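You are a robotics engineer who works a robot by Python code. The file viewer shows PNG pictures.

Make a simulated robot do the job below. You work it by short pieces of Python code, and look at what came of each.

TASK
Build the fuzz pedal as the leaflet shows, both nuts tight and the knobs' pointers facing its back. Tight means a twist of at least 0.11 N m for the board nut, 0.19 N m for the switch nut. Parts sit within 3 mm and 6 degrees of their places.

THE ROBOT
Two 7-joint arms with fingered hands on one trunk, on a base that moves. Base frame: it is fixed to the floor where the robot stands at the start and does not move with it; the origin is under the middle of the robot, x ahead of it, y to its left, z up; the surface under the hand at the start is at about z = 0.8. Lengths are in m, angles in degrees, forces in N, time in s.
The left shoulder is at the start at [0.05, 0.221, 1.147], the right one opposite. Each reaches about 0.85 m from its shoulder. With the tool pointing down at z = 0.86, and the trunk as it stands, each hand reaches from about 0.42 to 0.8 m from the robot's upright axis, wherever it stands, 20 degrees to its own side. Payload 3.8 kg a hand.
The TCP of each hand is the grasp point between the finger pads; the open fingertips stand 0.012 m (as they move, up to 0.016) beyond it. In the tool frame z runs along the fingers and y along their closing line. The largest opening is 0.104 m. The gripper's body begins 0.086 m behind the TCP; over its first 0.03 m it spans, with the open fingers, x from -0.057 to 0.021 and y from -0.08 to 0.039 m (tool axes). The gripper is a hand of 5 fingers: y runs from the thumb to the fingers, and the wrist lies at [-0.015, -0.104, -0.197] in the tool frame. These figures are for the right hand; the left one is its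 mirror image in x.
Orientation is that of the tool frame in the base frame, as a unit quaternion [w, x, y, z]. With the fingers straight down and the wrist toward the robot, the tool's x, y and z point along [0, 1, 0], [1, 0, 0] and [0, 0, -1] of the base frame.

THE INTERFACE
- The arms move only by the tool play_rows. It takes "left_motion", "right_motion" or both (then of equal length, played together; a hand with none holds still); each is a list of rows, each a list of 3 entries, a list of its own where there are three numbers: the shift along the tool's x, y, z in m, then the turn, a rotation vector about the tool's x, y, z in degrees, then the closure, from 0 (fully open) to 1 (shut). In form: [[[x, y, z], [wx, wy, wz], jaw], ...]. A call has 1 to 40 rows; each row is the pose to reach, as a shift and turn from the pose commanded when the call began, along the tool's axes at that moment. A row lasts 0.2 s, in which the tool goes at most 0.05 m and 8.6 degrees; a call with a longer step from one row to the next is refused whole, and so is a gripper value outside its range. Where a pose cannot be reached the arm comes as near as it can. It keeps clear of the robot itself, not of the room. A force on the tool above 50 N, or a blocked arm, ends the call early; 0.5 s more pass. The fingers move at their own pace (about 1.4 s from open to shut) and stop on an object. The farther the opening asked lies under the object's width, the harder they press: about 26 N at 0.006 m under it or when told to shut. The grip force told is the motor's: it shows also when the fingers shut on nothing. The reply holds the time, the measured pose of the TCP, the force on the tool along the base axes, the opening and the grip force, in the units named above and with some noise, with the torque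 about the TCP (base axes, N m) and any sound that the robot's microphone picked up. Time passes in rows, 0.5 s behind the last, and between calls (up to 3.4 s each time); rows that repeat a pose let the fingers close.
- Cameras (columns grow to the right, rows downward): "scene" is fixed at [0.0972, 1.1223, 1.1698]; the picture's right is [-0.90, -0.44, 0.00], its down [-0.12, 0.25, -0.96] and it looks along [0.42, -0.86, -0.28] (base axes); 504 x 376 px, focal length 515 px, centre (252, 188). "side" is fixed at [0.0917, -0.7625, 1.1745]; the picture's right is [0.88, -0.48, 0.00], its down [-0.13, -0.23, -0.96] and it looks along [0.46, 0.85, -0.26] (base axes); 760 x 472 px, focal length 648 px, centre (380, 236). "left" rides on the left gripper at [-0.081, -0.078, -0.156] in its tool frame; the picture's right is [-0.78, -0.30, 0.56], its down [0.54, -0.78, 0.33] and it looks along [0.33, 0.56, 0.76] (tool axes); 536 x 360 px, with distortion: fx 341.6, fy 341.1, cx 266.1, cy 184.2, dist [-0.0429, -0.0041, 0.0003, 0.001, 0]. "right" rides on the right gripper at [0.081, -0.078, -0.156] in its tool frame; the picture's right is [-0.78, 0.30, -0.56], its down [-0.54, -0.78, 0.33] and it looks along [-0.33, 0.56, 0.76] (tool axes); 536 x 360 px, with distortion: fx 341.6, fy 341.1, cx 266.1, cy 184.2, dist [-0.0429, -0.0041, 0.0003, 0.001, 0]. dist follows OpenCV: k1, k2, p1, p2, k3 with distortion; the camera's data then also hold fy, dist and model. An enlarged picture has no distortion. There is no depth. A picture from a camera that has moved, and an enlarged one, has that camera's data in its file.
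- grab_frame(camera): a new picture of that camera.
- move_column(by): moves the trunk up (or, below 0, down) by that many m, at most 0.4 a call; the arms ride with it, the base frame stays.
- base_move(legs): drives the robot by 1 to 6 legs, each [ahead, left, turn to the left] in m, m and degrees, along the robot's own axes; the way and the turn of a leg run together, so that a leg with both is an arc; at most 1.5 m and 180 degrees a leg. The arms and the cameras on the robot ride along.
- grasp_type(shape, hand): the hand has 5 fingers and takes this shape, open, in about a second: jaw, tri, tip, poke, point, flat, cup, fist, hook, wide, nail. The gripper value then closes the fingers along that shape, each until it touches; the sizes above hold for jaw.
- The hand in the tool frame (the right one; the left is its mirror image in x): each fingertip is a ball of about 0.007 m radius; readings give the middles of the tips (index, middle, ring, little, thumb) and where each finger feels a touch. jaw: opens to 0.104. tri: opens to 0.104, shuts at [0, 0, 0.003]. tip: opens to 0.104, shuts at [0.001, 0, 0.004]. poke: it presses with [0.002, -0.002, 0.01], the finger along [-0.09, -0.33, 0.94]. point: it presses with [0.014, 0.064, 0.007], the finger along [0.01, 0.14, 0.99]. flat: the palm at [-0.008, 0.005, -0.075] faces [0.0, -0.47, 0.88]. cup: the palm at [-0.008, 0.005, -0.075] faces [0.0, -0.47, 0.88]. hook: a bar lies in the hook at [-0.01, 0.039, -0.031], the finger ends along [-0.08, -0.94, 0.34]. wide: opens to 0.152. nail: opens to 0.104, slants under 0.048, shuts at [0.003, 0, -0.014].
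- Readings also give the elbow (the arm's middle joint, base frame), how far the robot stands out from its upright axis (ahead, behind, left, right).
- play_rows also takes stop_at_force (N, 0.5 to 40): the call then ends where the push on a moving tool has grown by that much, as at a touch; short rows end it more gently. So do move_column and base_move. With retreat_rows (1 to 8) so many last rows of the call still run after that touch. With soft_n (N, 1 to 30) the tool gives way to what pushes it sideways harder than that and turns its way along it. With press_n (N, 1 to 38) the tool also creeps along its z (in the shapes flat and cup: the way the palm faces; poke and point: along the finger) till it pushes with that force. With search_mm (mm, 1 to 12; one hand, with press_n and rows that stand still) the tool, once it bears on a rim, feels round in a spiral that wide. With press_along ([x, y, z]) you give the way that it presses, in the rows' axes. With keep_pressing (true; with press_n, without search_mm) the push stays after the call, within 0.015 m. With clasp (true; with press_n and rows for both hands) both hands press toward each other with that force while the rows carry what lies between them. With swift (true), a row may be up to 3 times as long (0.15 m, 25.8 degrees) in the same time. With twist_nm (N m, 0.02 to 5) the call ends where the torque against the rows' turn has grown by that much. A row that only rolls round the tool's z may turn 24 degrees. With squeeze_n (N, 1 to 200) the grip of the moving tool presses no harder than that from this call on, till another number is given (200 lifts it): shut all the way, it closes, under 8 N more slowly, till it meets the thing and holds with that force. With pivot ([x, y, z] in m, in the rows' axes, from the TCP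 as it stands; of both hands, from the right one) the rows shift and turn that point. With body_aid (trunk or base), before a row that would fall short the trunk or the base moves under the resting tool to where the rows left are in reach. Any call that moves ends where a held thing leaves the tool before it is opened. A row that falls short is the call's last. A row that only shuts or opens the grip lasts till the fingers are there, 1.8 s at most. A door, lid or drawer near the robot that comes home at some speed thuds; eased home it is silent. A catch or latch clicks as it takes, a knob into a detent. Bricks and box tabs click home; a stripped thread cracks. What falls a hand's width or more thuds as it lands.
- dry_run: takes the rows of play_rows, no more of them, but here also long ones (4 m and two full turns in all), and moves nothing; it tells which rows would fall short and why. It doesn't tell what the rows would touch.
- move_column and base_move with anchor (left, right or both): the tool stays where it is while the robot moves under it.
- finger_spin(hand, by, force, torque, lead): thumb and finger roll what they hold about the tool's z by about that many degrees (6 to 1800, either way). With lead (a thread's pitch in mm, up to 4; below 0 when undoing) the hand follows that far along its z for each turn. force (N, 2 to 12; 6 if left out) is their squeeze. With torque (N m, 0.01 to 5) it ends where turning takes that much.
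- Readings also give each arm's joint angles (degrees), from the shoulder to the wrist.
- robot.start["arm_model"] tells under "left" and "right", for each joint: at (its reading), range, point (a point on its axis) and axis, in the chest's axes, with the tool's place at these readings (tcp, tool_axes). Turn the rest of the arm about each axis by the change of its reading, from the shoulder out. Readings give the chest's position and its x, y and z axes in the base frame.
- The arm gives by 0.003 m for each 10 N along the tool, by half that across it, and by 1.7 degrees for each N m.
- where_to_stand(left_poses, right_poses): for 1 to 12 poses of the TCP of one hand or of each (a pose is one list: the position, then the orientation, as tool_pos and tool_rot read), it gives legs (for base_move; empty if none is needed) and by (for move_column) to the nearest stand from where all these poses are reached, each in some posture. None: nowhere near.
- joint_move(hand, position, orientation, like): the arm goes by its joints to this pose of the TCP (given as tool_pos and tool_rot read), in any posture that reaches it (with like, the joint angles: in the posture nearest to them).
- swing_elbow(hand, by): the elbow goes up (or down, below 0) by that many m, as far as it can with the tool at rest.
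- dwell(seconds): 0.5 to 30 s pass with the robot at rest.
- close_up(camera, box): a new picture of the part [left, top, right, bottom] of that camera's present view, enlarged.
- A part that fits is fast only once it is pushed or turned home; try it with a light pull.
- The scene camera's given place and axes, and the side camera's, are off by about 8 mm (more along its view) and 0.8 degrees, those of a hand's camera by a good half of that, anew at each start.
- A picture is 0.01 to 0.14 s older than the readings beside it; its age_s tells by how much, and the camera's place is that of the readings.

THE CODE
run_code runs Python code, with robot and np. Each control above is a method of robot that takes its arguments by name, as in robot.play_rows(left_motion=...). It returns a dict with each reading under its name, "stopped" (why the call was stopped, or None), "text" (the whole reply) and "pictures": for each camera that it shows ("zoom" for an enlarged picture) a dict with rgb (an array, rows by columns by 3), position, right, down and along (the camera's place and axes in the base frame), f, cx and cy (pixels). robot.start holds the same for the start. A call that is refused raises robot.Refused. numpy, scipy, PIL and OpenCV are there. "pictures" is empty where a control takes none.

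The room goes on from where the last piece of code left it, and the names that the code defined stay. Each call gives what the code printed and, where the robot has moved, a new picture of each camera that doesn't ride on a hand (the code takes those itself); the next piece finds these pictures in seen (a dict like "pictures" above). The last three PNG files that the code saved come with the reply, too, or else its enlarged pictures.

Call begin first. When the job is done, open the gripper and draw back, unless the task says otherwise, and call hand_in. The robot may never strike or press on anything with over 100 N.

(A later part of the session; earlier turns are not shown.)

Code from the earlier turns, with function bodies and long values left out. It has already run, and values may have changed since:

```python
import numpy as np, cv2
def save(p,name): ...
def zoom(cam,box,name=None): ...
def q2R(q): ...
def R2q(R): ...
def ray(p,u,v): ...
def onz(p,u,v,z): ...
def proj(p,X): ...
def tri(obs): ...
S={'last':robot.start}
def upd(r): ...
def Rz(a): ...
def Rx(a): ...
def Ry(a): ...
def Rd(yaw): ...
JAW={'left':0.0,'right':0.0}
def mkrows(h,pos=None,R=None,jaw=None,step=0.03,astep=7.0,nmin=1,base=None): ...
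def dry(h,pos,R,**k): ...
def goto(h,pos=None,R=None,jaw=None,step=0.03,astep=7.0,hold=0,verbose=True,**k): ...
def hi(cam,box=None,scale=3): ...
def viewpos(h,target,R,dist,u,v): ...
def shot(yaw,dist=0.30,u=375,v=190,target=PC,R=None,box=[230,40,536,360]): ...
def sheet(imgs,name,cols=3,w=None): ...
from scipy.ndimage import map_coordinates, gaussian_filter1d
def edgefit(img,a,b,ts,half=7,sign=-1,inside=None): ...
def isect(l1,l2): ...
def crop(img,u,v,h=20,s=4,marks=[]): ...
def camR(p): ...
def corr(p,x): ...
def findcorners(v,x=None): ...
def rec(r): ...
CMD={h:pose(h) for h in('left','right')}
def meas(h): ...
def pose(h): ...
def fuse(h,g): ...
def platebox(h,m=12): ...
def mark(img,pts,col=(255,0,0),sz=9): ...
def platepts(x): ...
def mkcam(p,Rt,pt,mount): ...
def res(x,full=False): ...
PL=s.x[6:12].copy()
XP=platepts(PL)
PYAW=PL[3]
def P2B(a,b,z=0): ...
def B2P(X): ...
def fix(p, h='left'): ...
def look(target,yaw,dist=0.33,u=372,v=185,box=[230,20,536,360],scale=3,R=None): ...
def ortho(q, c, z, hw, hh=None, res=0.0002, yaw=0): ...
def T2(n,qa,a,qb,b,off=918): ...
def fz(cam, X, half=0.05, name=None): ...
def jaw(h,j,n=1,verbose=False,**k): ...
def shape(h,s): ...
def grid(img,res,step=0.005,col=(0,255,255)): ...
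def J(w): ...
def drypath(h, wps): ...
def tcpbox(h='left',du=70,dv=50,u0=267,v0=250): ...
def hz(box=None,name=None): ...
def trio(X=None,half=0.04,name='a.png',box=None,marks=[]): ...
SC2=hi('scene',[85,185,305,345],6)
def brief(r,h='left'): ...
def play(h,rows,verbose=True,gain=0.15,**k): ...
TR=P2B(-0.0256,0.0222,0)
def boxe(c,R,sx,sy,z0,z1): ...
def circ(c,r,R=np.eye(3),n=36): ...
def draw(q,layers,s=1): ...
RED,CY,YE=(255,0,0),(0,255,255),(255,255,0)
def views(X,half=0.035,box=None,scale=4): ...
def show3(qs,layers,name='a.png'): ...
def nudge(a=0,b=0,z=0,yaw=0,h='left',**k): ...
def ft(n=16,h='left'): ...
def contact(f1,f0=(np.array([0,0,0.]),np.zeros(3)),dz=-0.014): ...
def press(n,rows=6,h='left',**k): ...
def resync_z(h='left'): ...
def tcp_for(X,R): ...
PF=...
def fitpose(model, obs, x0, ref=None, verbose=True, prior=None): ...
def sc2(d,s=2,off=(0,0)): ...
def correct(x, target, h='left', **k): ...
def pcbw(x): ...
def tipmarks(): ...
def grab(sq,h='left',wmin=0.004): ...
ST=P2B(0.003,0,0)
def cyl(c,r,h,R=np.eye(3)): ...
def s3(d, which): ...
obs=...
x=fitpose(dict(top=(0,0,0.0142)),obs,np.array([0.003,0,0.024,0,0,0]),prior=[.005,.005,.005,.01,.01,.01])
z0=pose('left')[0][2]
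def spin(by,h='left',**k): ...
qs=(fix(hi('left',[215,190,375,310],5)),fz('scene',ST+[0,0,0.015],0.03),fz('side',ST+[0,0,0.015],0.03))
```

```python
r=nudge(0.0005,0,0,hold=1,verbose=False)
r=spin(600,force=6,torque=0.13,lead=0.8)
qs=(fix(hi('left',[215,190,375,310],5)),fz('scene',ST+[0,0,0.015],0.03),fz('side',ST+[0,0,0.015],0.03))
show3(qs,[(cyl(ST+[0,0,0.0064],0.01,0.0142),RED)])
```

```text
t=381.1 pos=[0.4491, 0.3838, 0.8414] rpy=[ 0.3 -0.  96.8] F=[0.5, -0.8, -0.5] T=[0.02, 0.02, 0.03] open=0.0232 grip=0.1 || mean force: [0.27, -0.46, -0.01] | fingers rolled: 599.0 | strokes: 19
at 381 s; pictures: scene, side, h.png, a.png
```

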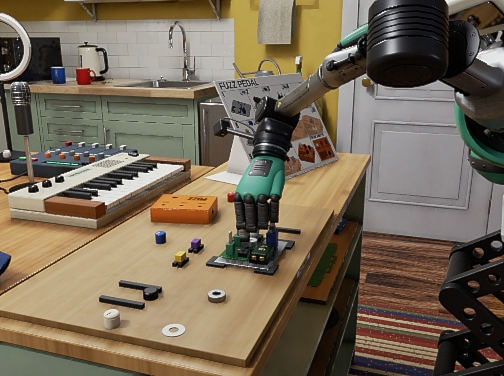

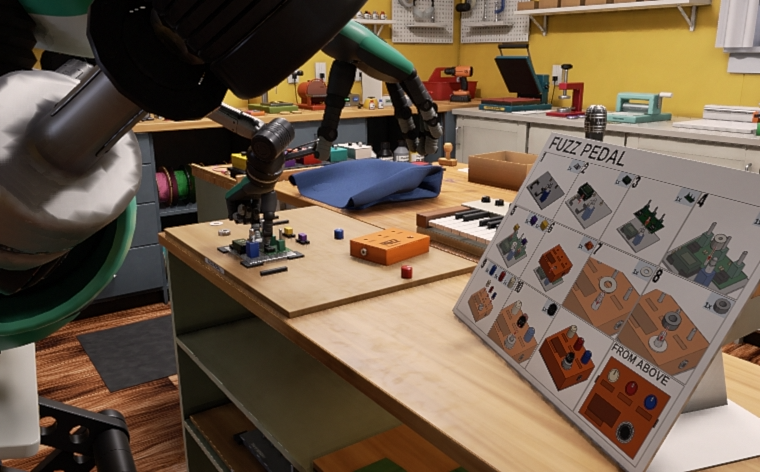

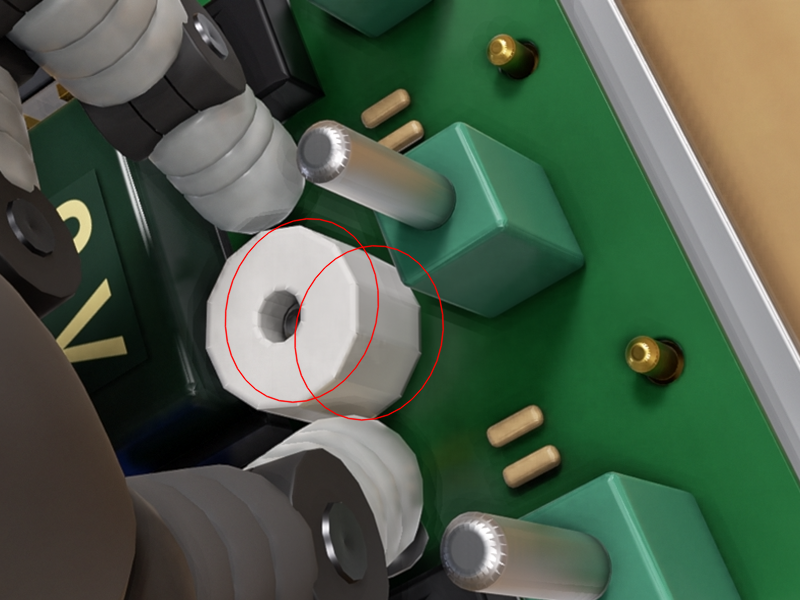

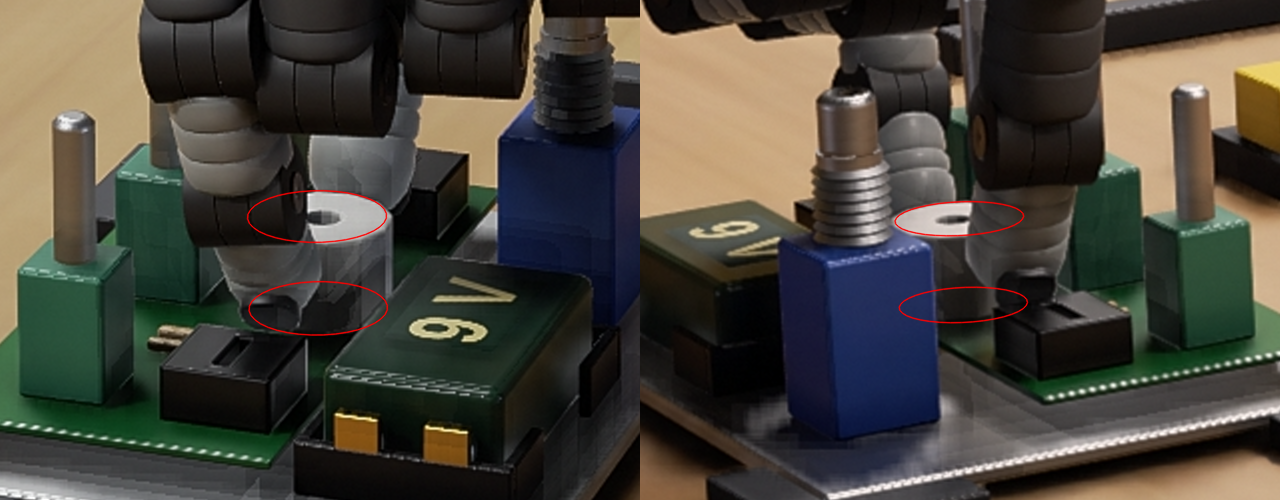

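```python
r=nudge(-0.0005,0,-0.002,step=0.0005,stop_at_force=2,hold=2)
r=spin(180,force=8,torque=0.135,lead=0.8)
print(r['text'])
qs=(fix(hi('left',[215,190,375,310],5)),fz('scene',ST+[0,0,0.015],0.03),fz('side',ST+[0,0,0.015],0.03))
show3(qs,[(cyl(ST+[0,0,0.0064],0.01,0.0142),RED)])
```

```text
t=382.6 pos=[0.4511, 0.3831, 0.8402] rpy=[ 0.3 -0.  96.8] F=[-0.9, 0.4, -0.4] T=[0.01, 0.0, 0.02] open=0.0222 grip=0.0 || mean force: [0.05, 0.01, -0.17]
  (resync left [-2.6 -2.9  0. ] [ -0.8   0.2 -18.8] )
t=435.5 pos=[0.4465, 0.3797, 0.847] rpy=[  0.3  -0.9 115.5] F=[-0.1, 0.9, -0.1] T=[0.01, -0.01, -0.02] open=0.0367 grip=0.1 || fingers rolled: 169.0 | strokes: 7 | stopped: the twist at the wrist rose to the torque asked for
t: 435.5
left_tool_pos: [0.4465, 0.3797, 0.847]
left_tool_rot: [-0.004, -0.221, 0.975, 0.007]
left_ft_force: [-0.1, 0.9, -0.1]
left_ft_torque: [0.01, -0.01, -0.02]
left_opening: 0.0367
left_gripper_force: 0.1
left_shape: tip
left_fingertips: [[-0.0003, 0.0259, 0.0036], [0.0092, -0.0041, -0.0473], [0.0254, -0.0073, -0.0552], [0.0371, -0.0086, -0.0625], [-0.0002, -0.0272, 0.0035]]
left_joint angles: [-34.4, 130.3, 31.8, 106.0, 95.2, -97.0, 155.8]
left_elbow: [0.2479, 0.4337, 1.1777]
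right_tool_pos: [0.4229, -0.1255, 1.0725]
right_tool_rot: [0.0, 0.709, 0.705, 0.0]
right_ft_force: [0.7, -0.6, -0.5]
right_ft_torque: [0.01, 0.0, 0.01]
right_opening: 0.104
right_gripper_force: 0.1
right_shape: jaw
right_fingertips: [[0.0057, 0.0579, 0.0032], [-0.0116, 0.0586, 0.0044], [-0.0278, 0.059, 0.0001], [-0.0432, 0.0572, -0.0182], [-0.0006, -0.0591, 0.002]]
right_joint angles: [153.0, 53.6, -102.3, 125.8, 95.3, -84.3, 71.3]
right_elbow: [0.2125, -0.436, 1.2074]
trunk travel left (down, up): [-0.151, 0.305]
robot x, y, heading: [-0.0017, 0.0003, -0.0]
stands out: [0.539, 0.322, 0.514, 0.504]
chest position: [0.0241, 0.0011, 1.0763]
chest axes: [[0.9741, 0.0, -0.2262], [0.0, 1.0, 0.0001], [0.2262, -0.0001, 0.9741]]
fingers rolled: 169.0
strokes: 7
stopped: the twist at the wrist rose to the torque asked for
at 435 s; pictures: scene, side, h.png, a.png
```

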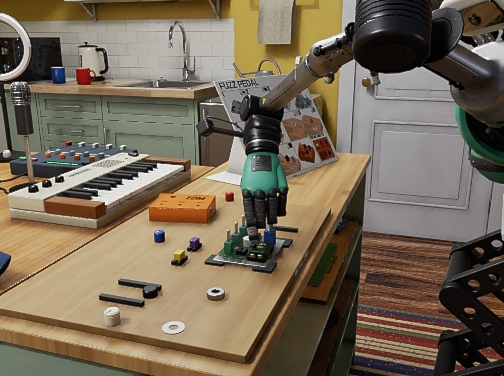

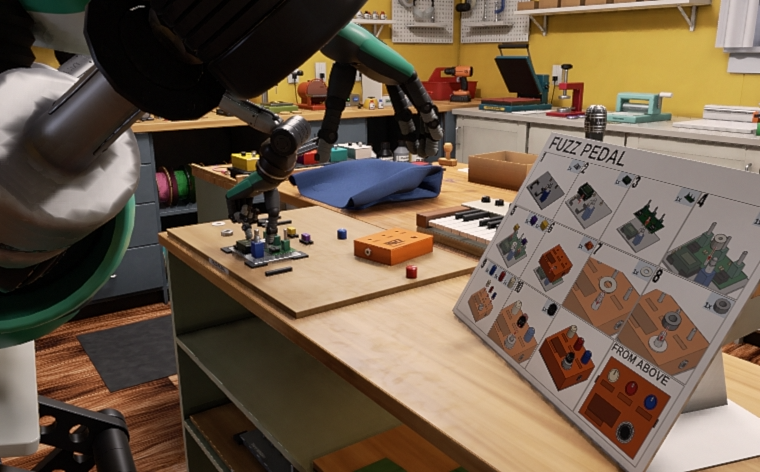

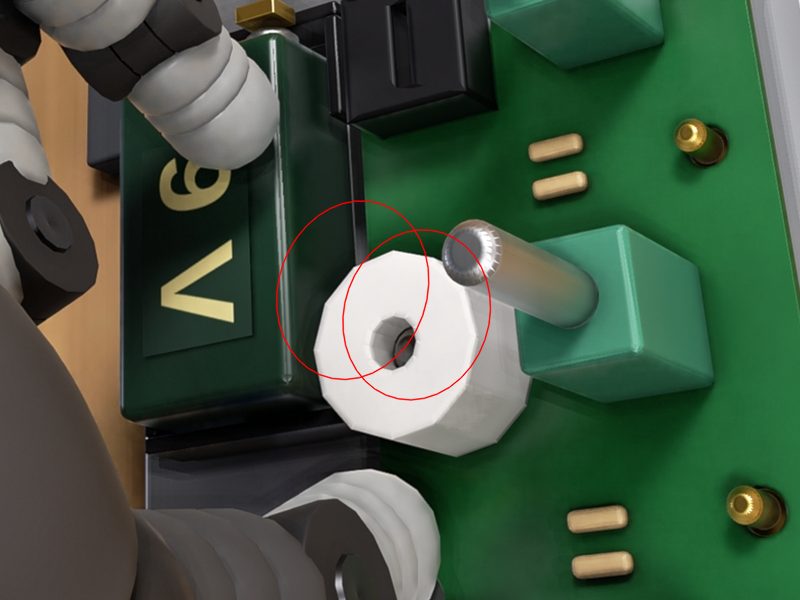

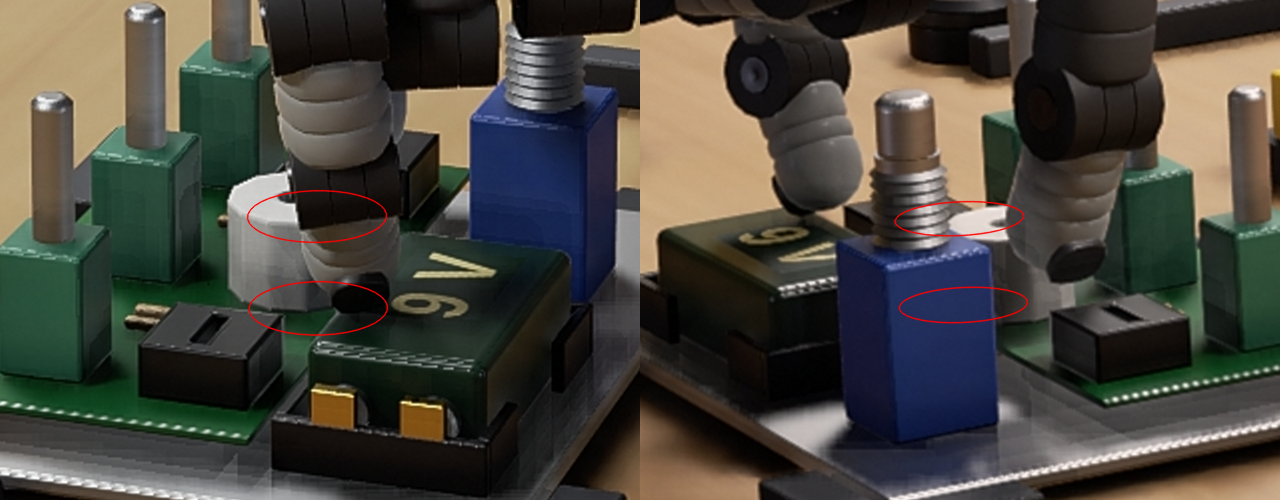

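```python
r=nudge(z=0.07,step=0.004,stop_at_force=3)
r=nudge(z=0.03,step=0.015,verbose=False)
r=goto('left',(0.45,0.45,1.03),Rd(30),verbose=False); fuse('right',1)
SC3=hi('scene',[85,185,305,345],6)
sheet([cv2.resize(SC3['rgb'],None,fx=.7,fy=.7,interpolation=cv2.INTER_AREA),cv2.resize(cv2.addWeighted(SC3['rgb'],.5,SC2['rgb'],.5,0),None,fx=.7,fy=.7,interpolation=cv2.INTER_AREA)],'a.png',2,1600)
```

```text
t=439.5 pos=[0.4453, 0.3803, 0.918] rpy=[  0.3  -0.9 115.5] F=[-0.6, 0.2, -0.5] T=[-0.01, 0.0, 0.0] open=0.0361 grip=0.1
at 443 s; pictures: scene, side, a.png
```

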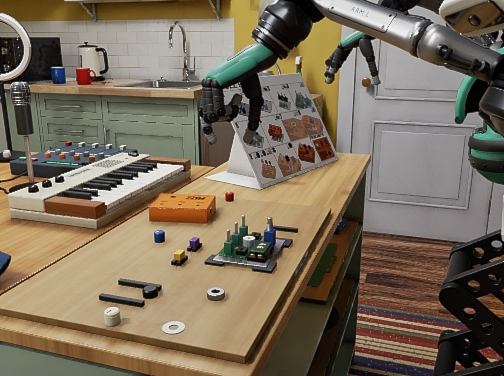

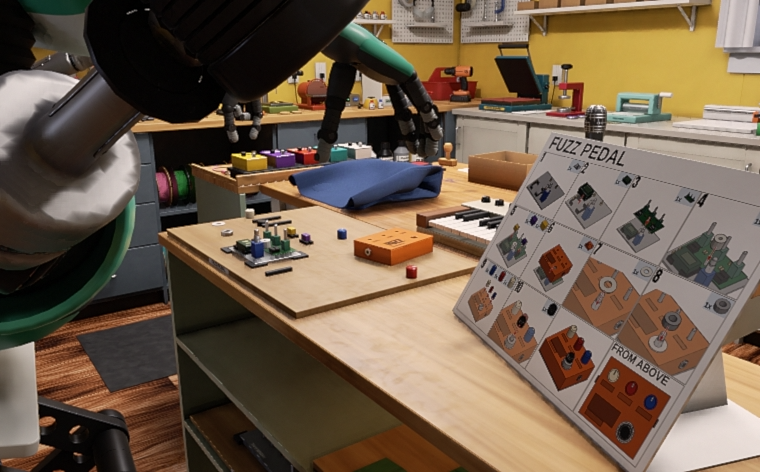

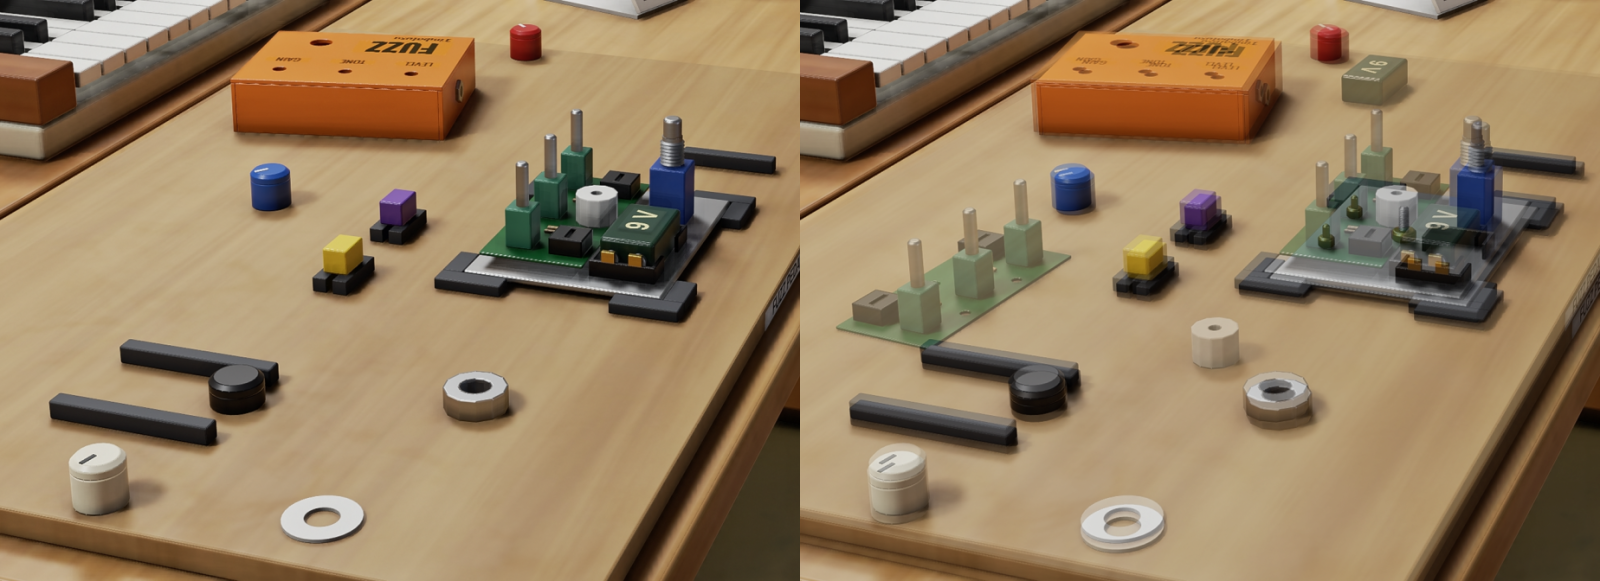

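```python
XP0=XP.copy(); PL0=PL.copy()
c0=PL[:3]+[0.007,-0.007,0]
H=[look(c0,y,0.31,372,185,box=[255,75,505,305]) for y in (75,10,-55)]
sheet([grid(ortho(q,c0,PL[2],0.075,0.062,0.00025,PYAW),0.00025) for q in H],'a.png',3)
```

```text
t=445.6 pos=[0.3863, 0.3328, 0.9403] rpy=[-0.1 -0.2 75.2] F=[0.2, -0.9 [0.1421, 0.4652, 1.2141] None
t=448.1 pos=[0.3862, 0.4184, 0.939] rpy=[-0.4 -0.2 10. ] F=[0.2, -0.5, [-0.0236, 0.4793, 1.1654] None
t=451.3 pos=[0.464, 0.4539, 0.9378] rpy=[ -0.3  -0.3 -55. ] F=[-0.2, 0 [0.1137, 0.51, 1.0656] None
at 451 s; pictures: scene, side, a.png
```

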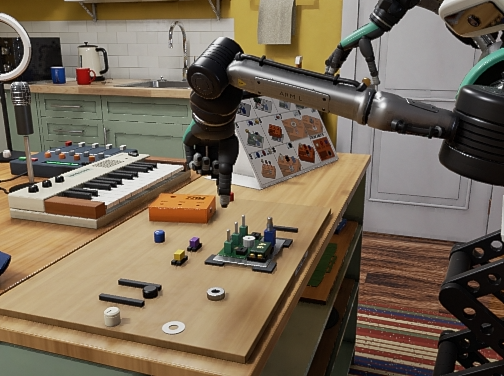

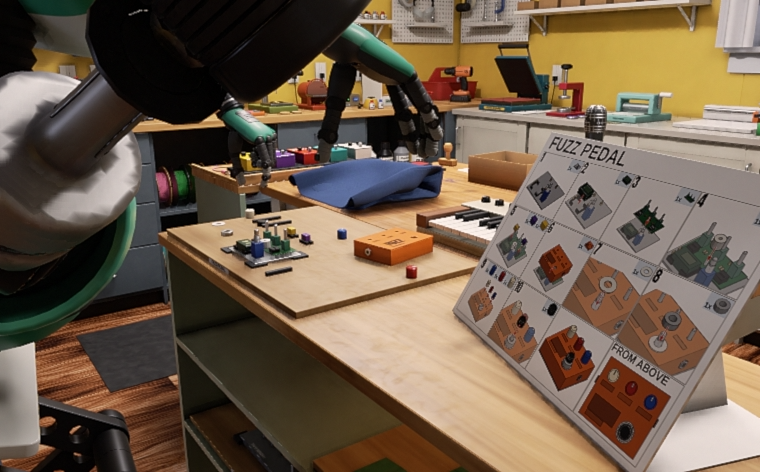

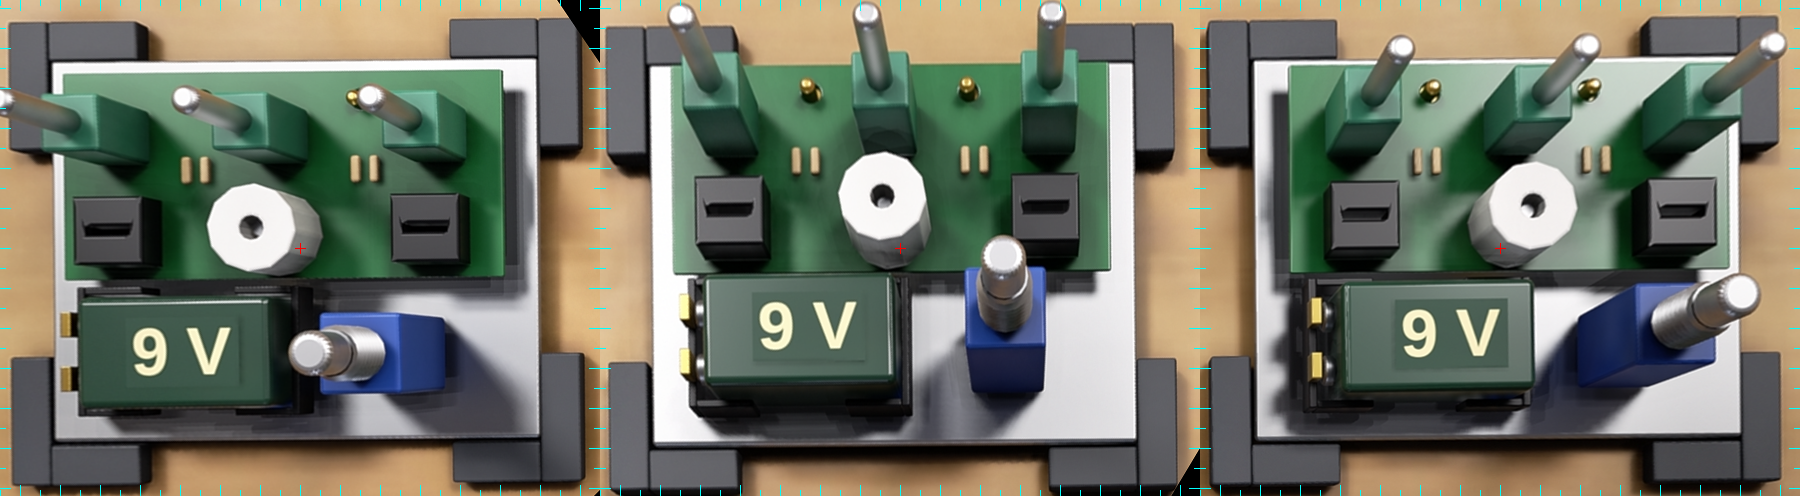

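```python
def setplate(c,yaw):
    global PL,PYAW,XP,PF,ST,TR
    PL=PL.copy(); PL[:2]=c[:2]; PL[3]=yaw; PYAW=yaw; XP=platepts(PL)
    PF=dict(BL=XP[0],BR=XP[1],FR=XP[2],FL=XP[3],stud=P2B(0.003,0,0.0163),pinL=P2B(0.035,0.0191,0.0108),pinR=P2B(0.035,-0.0191,0.0108),sw=P2B(-0.0265,-0.028,0.0514)); ST=P2B(0.003,0,0); TR=P2B(-0.0256,0.0222,0)
setplate(c0+Rz(PYAW)@np.array([-0.0004,0.0011,0]),7.23); print(PL)
def moved(X): return np.r_[PL[:2],PL0[2]]+Rz(PL[3]-PL0[3])@(np.array(X)-PL0[:3])
RP=Rd(PYAW+92)
r=goto('left',(0.46,0.40,0.94),Rd(20),jaw=J(0.026),verbose=False)
r=goto('left',tcp_for(ST+[0,0,0.075],RP),RP,step=0.015,verbose=False)
r=goto('left',tcp_for(ST+[0,0,0.035],RP),step=0.006,stop_at_force=2,hold=2)
a,b,c=trio(ST+[0,0,0.02],half=0.03,marks=[ST+[0,0,0.0206],PF['sw']]+tipmarks())
```

```text
[0.4541 0.3758 0.8189 7.23   0.094  0.1205]
t=460.1 pos=[0.4573, 0.3765, 0.8578] rpy=[-0.1 -0.1 99.4] F=[-0.2, 0.1, 0.2] T=[0.01, 0.0, 0.01] open=0.0264 grip=0.0 || mean force: [0.44, -0.01, -0.12]
at 460 s; pictures: scene, side, a.png
```

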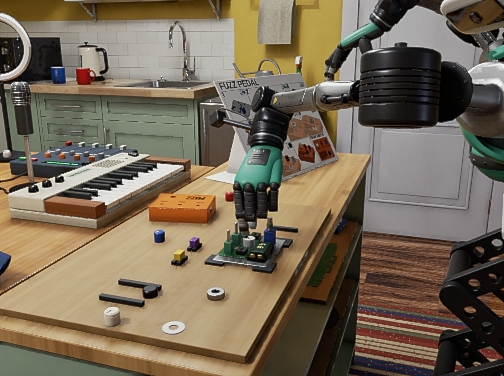

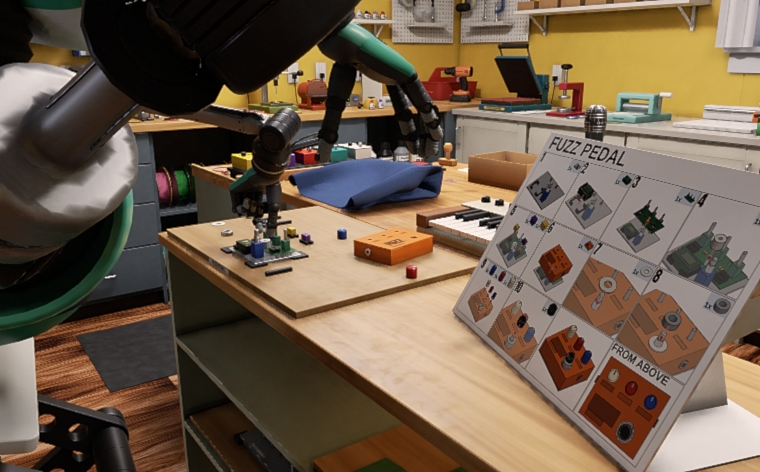

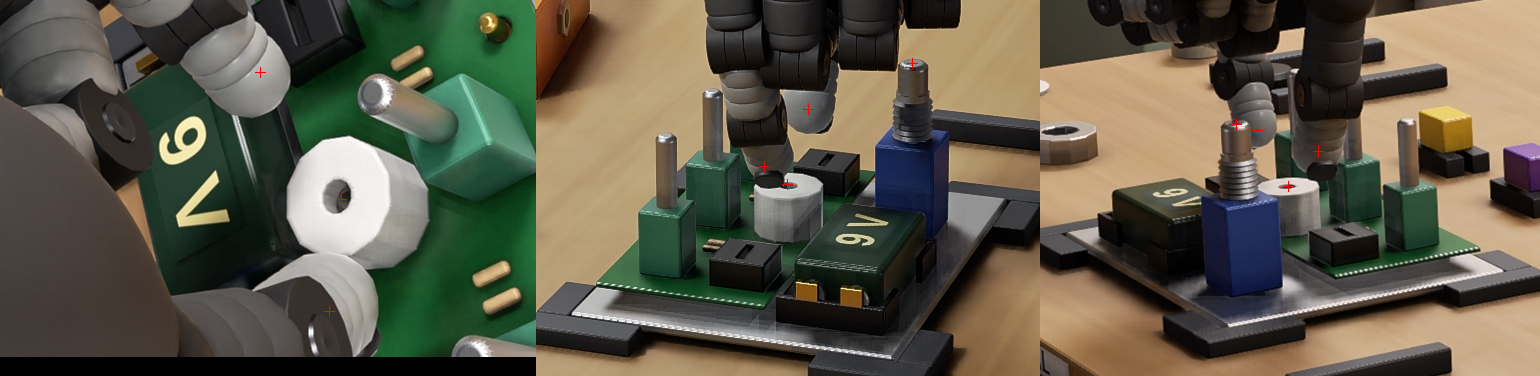

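```python
RP=Rd(PYAW+96)
r=goto('left',tcp_for(ST+[0,0,0.035],RP),RP,verbose=False,gain=0)
r=nudge(z=-0.019,step=0.001,stop_at_force=1.5,hold=1)
def nutangle(q,c,rad,show=False):
    # phase of the 12-gon from its far silhouette; returns heading of a vertex (deg, base frame, mod 30)
    g=q['rgb'].astype(float).mean(2); away=np.degrees(np.arctan2(*(np.array(c)-q['position'])[[1,0]]))
    th=np.radians(away+np.arange(-75,76,1.0)); rr=np.arange(rad-0.003,rad+0.003,0.00005); E=[]
    for t in th:
        uv=np.array([proj(q,np.array(c)+x*np.array([np.cos(t),np.sin(t),0])) for x in rr[[0,-1]]]); P=np.linspace(uv[0],uv[1],len(rr))
        v=map_coordinates(g,[P[:,1],P[:,0]],order=1); dv=-gaussian_filter1d(v,3,order=1); k=np.argmax(dv); E.append((rr[k],dv[k]))
    E=np.array(E); best=None
    for ph in np.arange(0,30,0.25):
        d=(np.degrees(th)-ph)%30-15; m=rad/np.cos(np.radians(d)); A=np.c_[np.ones_like(th),np.cos(th),np.sin(th)]; w=np.ones_like(th)
        for it in range(4):
            co=np.linalg.lstsq(A*w[:,None],(E[:,0]-m)*w,rcond=None)[0]; e=E[:,0]-m-A@co; w=1/np.sqrt(1+(e/0.00008)**2)
        s=np.log1p((e/0.00008)**2).mean()
        if best is None or s<best[0]: best=(s,ph)
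    return best[1],round(best[0],2)
q=hz([235,215,325,285]); print('nut angle',nutangle(q,ST+[0,0,0.0206],0.0098))
f0=ft(12)
a,b,c=trio(ST+[0,0,0.025],half=0.03)
```

```text
t=464.9 pos=[0.4556, 0.3752, 0.8382] rpy=[  0.2   0.1 103.2] F=[-0.4, -0.7, 0.4] T=[-0.01, -0.02, 0.04] open=0.0264 grip=0.1
nut angle (np.float64(28.5), np.float64(0.66))
F(a,b,z) [-0.02  0.06 -0.01] T(a,b,z) [-0.002 -0.006  0.007]
at 471 s; pictures: scene, side, a.png
```

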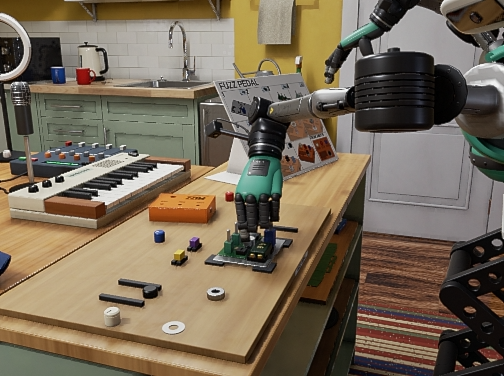

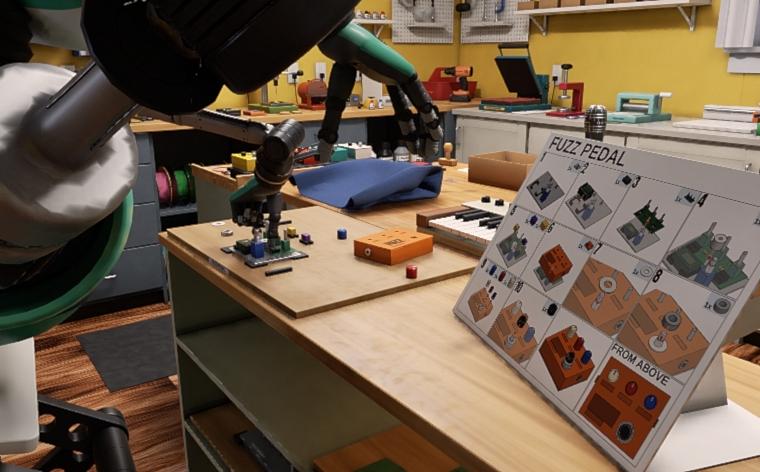

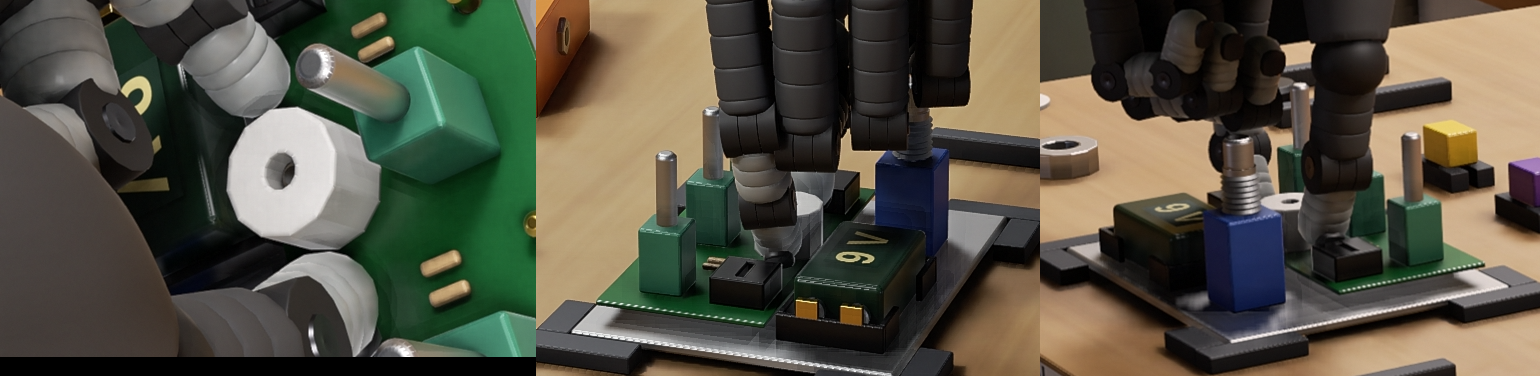

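```python
r=nudge(0,0.0008,0,hold=1,verbose=False)
grab(16)
def state(n=8,c=None,rad=0.0098):
    F,T=ft(n); q=hz([235,215,325,285]); c=ST+[0,0,0.0206] if c is None else c
    r=S['last']; print('   nut',nutangle(q,c,rad),'yaw',round(np.degrees(np.arctan2(pose('left')[1][1,1],pose('left')[1][0,1])),1),'tips',r['left_fingertips'][0],r['left_fingertips'][4],'touch',r.get('left_touch')); return F,T
F,T=state()
for i in range(5):
    r=nudge(yaw=-3,astep=1.0,hold=1,verbose=False)
    F,T=state()
    if r['stopped'] or T[2]>0.125 or np.linalg.norm(F)>5: break
a,b,c=trio(ST+[0,0,0.025],half=0.03)
```

```text
t=473.2 pos=[0.4552, 0.3767, 0.8393] rpy=[  0.1   0.1 103.2] F=[-0.3, 1.1, -0.2] T=[0.02, 0.02, 0.04] open=0.0141 grip=16.1 || mean force: [-0.62, -0.03, 0.14] | touch: [[-0.0017, 0.0091, 0.0034], -, -, -, [0.0001, -0.0105, 0.0036]]
[-0.0009, 0.0135, 0.0043] [-0.0014, -0.0152, 0.0029]
F(a,b,z) [-0.92 -0.32 -0.05] T(a,b,z) [0.017 0.003 0.004]
   nut (np.float64(27.25), np.float64(2.2)) yaw 103.2 tips [-0.0007, 0.014, 0.0038] [-0.0014, -0.0152, 0.0029] touch [[-0.0013, 0.0102, 0.0037], None, None, None, [-0.0002, -0.01, 0.0029]]
F(a,b,z) [-3.05 -1.62  0.07] T(a,b,z) [0.019 0.022 0.061]
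   nut (np.float64(24.0), np.float64(2.11)) yaw 100.2 tips [-0.0007, 0.014, 0.0038] [-0.0017, -0.0146, 0.0022] touch [[-0.0014, 0.0097, 0.0037], None, None, None, [-0.0001, -0.01, 0.0016]]
F(a,b,z) [-2.19  0.14  0.05] T(a,b,z) [-0.008  0.006  0.092]
   nut (np.float64(24.75), np.float64(2.35)) yaw 97.2 tips [0.0, 0.0128, 0.0044] [-0.0008, -0.0143, 0.0033] touch [[-0.0005, 0.0097, 0.0036], None, None, None, [-0.0005, -0.0094, 0.0028]]
F(a,b,z) [-3.94 -0.06  0.02] T(a,b,z) [0.006 0.024 0.104]
   nut (np.float64(26.25), np.float64(2.27)) yaw 94.2 tips [0.0004, 0.0142, 0.0038] [-0.0003, -0.0148, 0.0031] touch [[-0.0014, 0.0101, 0.0039], None, None, None, [-0.0012, -0.0104, 0.0028]]
F(a,b,z) [-3.29  0.39 -0.05] T(a,b,z) [0.009 0.022 0.081]
   nut (np.float64(28.5), np.float64(2.41)) yaw 91.2 tips [0.0004, 0.0142, 0.0038] [-0.0003, -0.0148, 0.0031] touch [[-0.0008, 0.0096, 0.0037], None, None, None, [-0.0013, -0.0104, 0.0031]]
F(a,b,z) [-4.97 -0.37  0.06] T(a,b,z) [0.004 0.012 0.066]
   nut (np.float64(0.0), np.float64(2.25)) yaw 88.2 tips [-0.0003, 0.0126, 0.0045] [0.0007, -0.0153, 0.003] touch [[-0.002, 0.0095, 0.0044], None, None, None, [-0.0005, -0.0101, 0.0027]]
at 503 s; pictures: scene, side, a.png
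```

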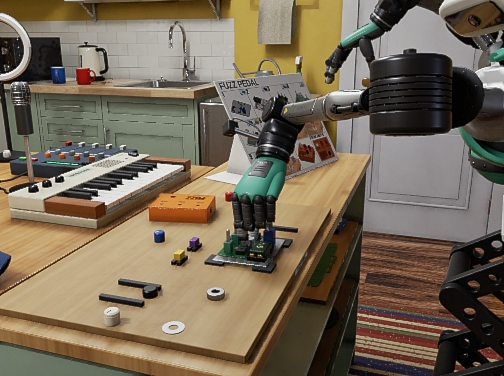

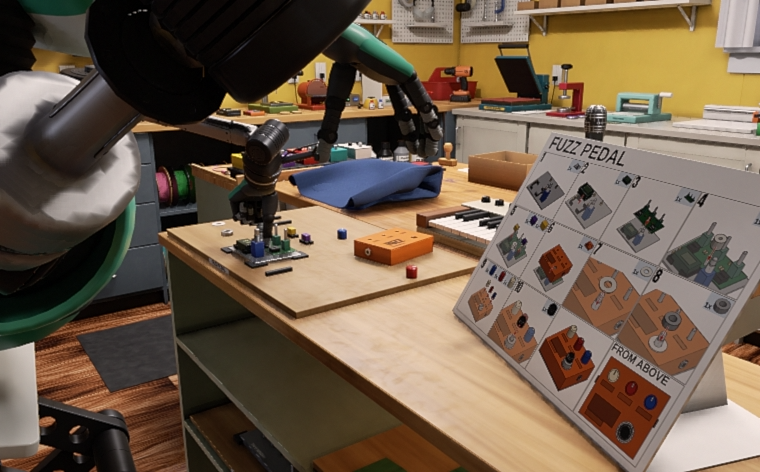

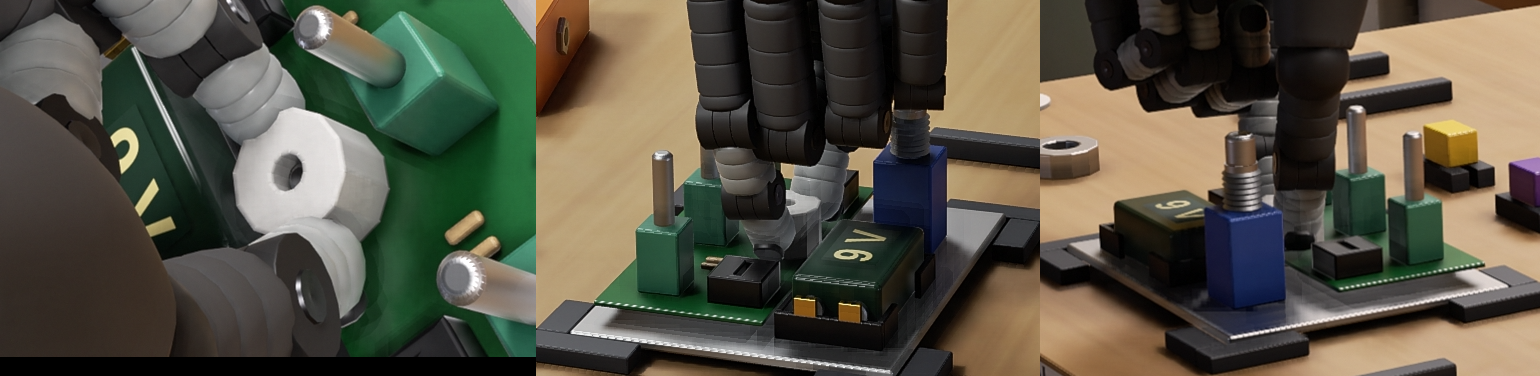

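```python
r=jaw('left',J(0.026),2)
r=goto('left',tcp_for(ST+Rz(PYAW)@[-0.0007,0.0006,0.016],RP),RP,astep=2,gain=0,hold=2,stop_at_force=2)
q=hz([235,215,325,285]); print('nut angle',nutangle(q,ST+[0,0,0.0206],0.0098))
grab(26)
F,T=ft(6)
for i in range(6):
    r=nudge(yaw=-2,astep=1.0,hold=1,verbose=False)
    F,T=ft(8)
    if r['stopped'] or T[2]>0.128 or np.linalg.norm(F)>6: break
print(brief(S['last']))
a,b,c=trio(ST+[0,0,0.025],half=0.03)
```

```text
t=507.2 pos=[0.4553, 0.3762, 0.84] rpy=[ -0.1  -0.1 103.1] F=[-0.5, 0.4, 0.1] T=[-0.05, -0.04, -0.01] open=0.0247 grip=0.1 || mean force: [-0.2, -0.06, 0.24]
nut angle (np.float64(4.0), np.float64(0.48))
t=508.9 pos=[0.4549, 0.3764, 0.8398] rpy=[ -0.   -0.1 103.1] F=[-0.6, -0.5, -0.2] T=[0.01, 0.04, -0.02] open=0.0109 grip=26.1 || mean force: [-0.46, 0.2, -0.04] | touch: [[-0.0013, 0.0086, 0.0041], -, -, -, [-0.0001, -0.0109, 0.003]]
[-0.0008, 0.0116, 0.0034] [-0.0003, -0.0158, 0.003]
F(a,b,z) [-1.05  0.41  0.  ] T(a,b,z) [0.026 0.017 0.035]
F(a,b,z) [-1.39  0.5   0.51] T(a,b,z) [0.012 0.022 0.069]
F(a,b,z) [-1.98  0.61  0.78] T(a,b,z) [0.028 0.003 0.116]
F(a,b,z) [-1.95  0.84  0.68] T(a,b,z) [0.03  0.025 0.125]
F(a,b,z) [-5.43  2.72  0.35] T(a,b,z) [0.047 0.021 0.007]
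t=530.9 pos=[0.4533, 0.3763, 0.8402] rpy=[ 0.1  0.1 95.2] F=[-6.6, 0.9, 1.7] T=[0.02, 0.01, -0.07] open=0.0107 grip=26.2 || mean force: [-6.26, 1.26, 0.25] | touch: [[-0.001, 0.0074, 0.0047], -, -, -, [-0.0012, -0.0102, 0.0021]]
at 531 s; pictures: scene, side, a.png
```

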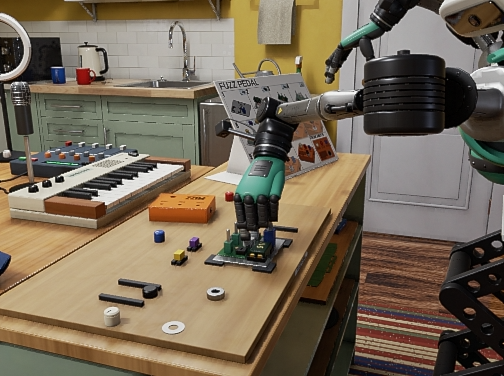

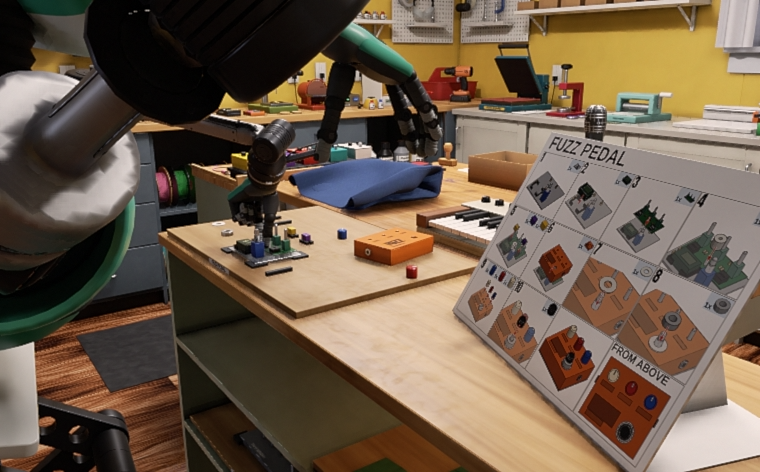

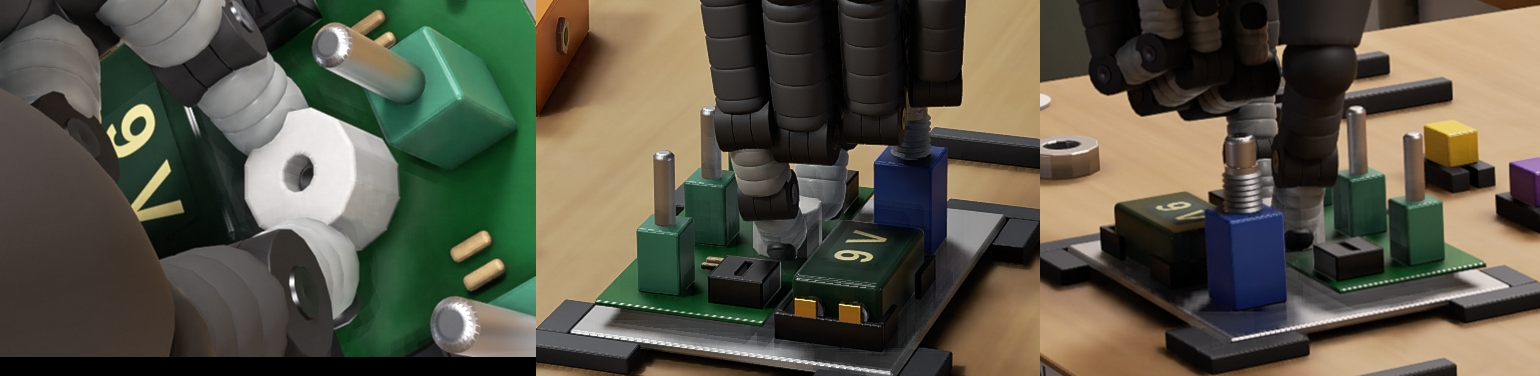

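```python
r=jaw('left',J(0.026),3,verbose=True)
r=goto('left',tcp_for(ST+Rz(PYAW)@[0,0.0006,0.016],RP),RP,astep=2,gain=0,hold=2,stop_at_force=2)
q=hz([235,215,325,285]); print('nut angle',nutangle(q,ST+[0,0,0.0206],0.0098))
ims=[grid(ortho(q,ST,PL[2]+0.0206,0.016,0.016,0.00008,0),0.00008)]+[grid(ortho(k,ST,PL[2]+0.0206,0.016,0.016,0.00008,0),0.00008) for k in H]
for k in H: print(nutangle(k,ST+[0,0,0.0206],0.0098))
sheet(ims,'b.png',4)
a,b,c=trio(ST+[0,0,0.025],half=0.03,marks=[ST+[0,0,0.0206],PF['sw']])
```

```text
t=533.6 pos=[0.4519, 0.3763, 0.8384] rpy=[ 0.   0.1 95.2] F=[-0.3, 0.0, 0.3] T=[0.03, 0.01, 0.02] open=0.0268 grip=0.0 || mean force: [-0.72, 0.08, 0.38]
t=535.0 pos=[0.4564, 0.3768, 0.8396] rpy=[  0.    0.2 103.2] F=[0.0, -0.7, 0.7] T=[0.01, 0.03, 0.0] open=0.0251 grip=0.1 || mean force: [-0.12, 0.32, -0.24]
nut angle (np.float64(3.5), np.float64(0.65))
(np.float64(1.25), np.float64(0.18))
(np.float64(6.25), np.float64(0.28))
(np.float64(4.5), np.float64(0.61))
at 535 s; pictures: scene, side, b.png, a.png
```

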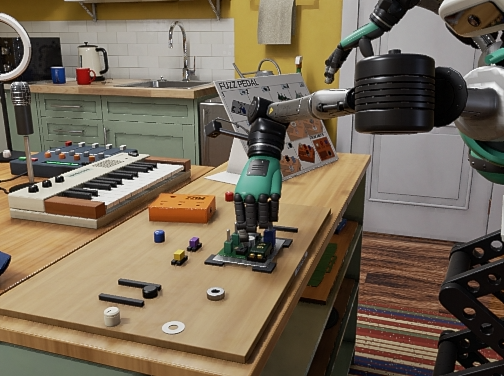

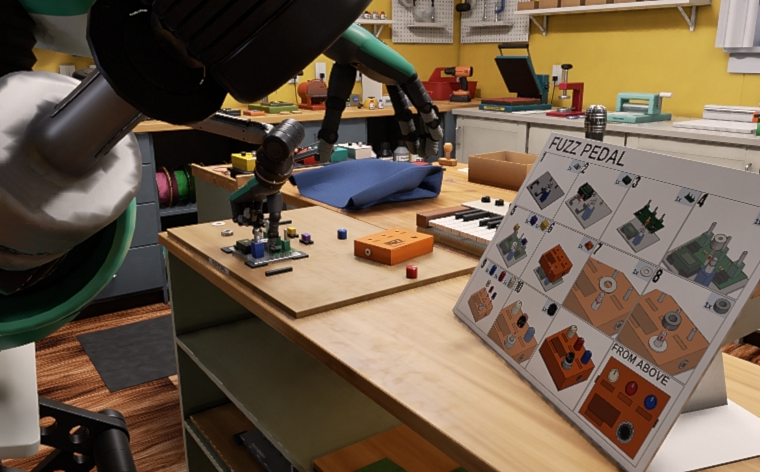

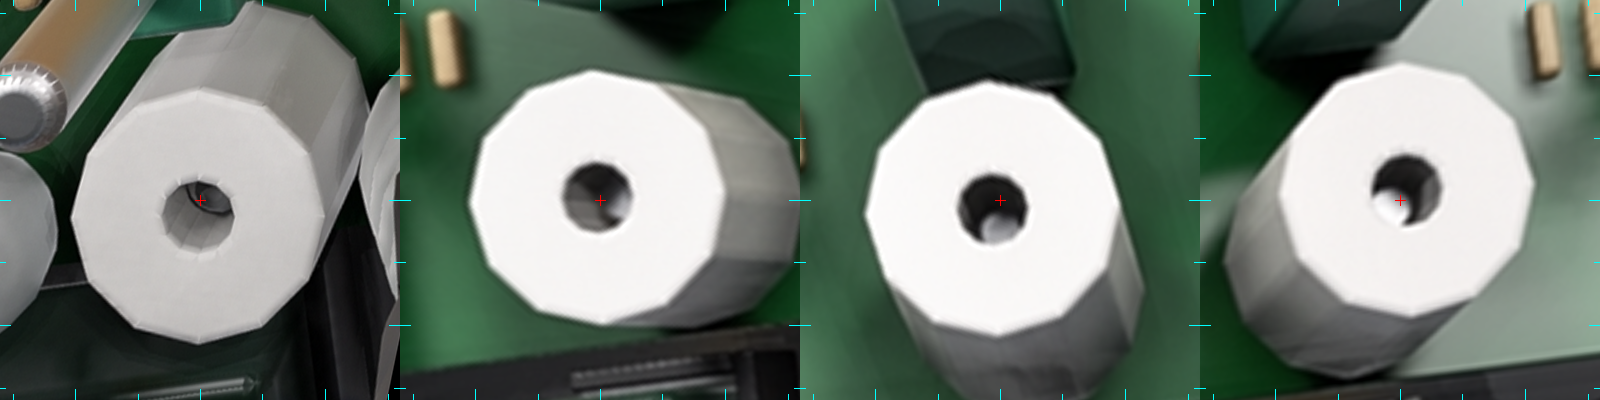

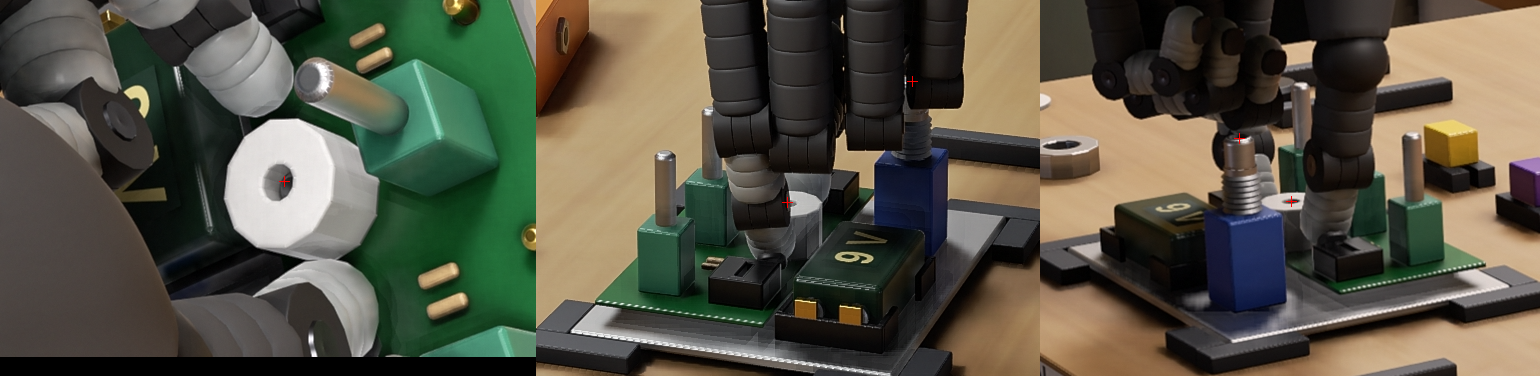

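```python
def nutview(c=None,half=0.016):
    c=ST+[0,0,0.0206] if c is None else c
    q=hz([228,208,332,292]); return grid(ortho(q,c,c[2],half,half,half/200,0),half/200)
RP=Rd(105.8)
r=goto('left',pose('left')[0]+Rz(PYAW)@[0.0002,0,-0.0005],RP,astep=2,gain=0,hold=2,verbose=False)
i0=nutview()
r=jaw('left',1.0,1,verbose=True,squeeze_n=26)
rows=[[[0,0,0],[0,0,a],1.0] for a in (2,4,6,8,9,9,9)]
r=play('left',rows,gain=0,twist_nm=0.15)
for i in range(4):
    r=upd(robot.dwell(seconds=0.5)); print(r['left_mean force'],r['left_ft_torque'])
r=jaw('left',J(0.026),3,verbose=True)
r=goto('left',None,RP,astep=2,gain=0,hold=2,stop_at_force=2,verbose=False)
i1=nutview(); sheet([i0,i1],'b.png',2)
```

```text
t=537.2 pos=[0.4556, 0.3767, 0.8387] rpy=[  0.2   0.3 105.6] F=[-1.6, 0.6, 0.4] T=[0.02, 0.01, -0.03] open=0.0111 grip=26.0 || mean force: [-0.76, 0.44, -0.16] | touch: [[-0.0009, 0.009, 0.0039], -, -, -, [-0.0009, -0.0106, 0.0031]]
t=539.0 pos=[0.4563, 0.3768, 0.8395] rpy=[ 0.   0.  96.7] F=[-2.9, -1.6, -0.1] T=[0.0, 0.06, 0.07] open=0.011 grip=25.4 || mean force: [-3.68, -1.62, 0.08] | touch: [[-0.0011, 0.0092, 0.0042], -, -, -, [-0.0018, -0.0101, 0.0036]]
[-3.29, -1.2, -0.23] [-0.02, 0.0, 0.09]
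[-3.28, -1.24, 0.07] [0.02, 0.04, 0.13]
[-2.71, -1.58, -0.2] [0.04, 0.04, 0.12]
[-3.08, -1.29, -0.14] [-0.03, 0.02, 0.12]
t=543.0 pos=[0.456, 0.377, 0.8393] rpy=[-0.1  0.1 96.7] F=[0.5, -1.1, 0.2] T=[0.0, -0.06, 0.0] open=0.0266 grip=0.0 || mean force: [-0.33, -0.51, -0.08] | touch: [[-0.0025, 0.0268, 0.0058], -, -, -, -]
at 545 s; pictures: scene, side, b.png
```

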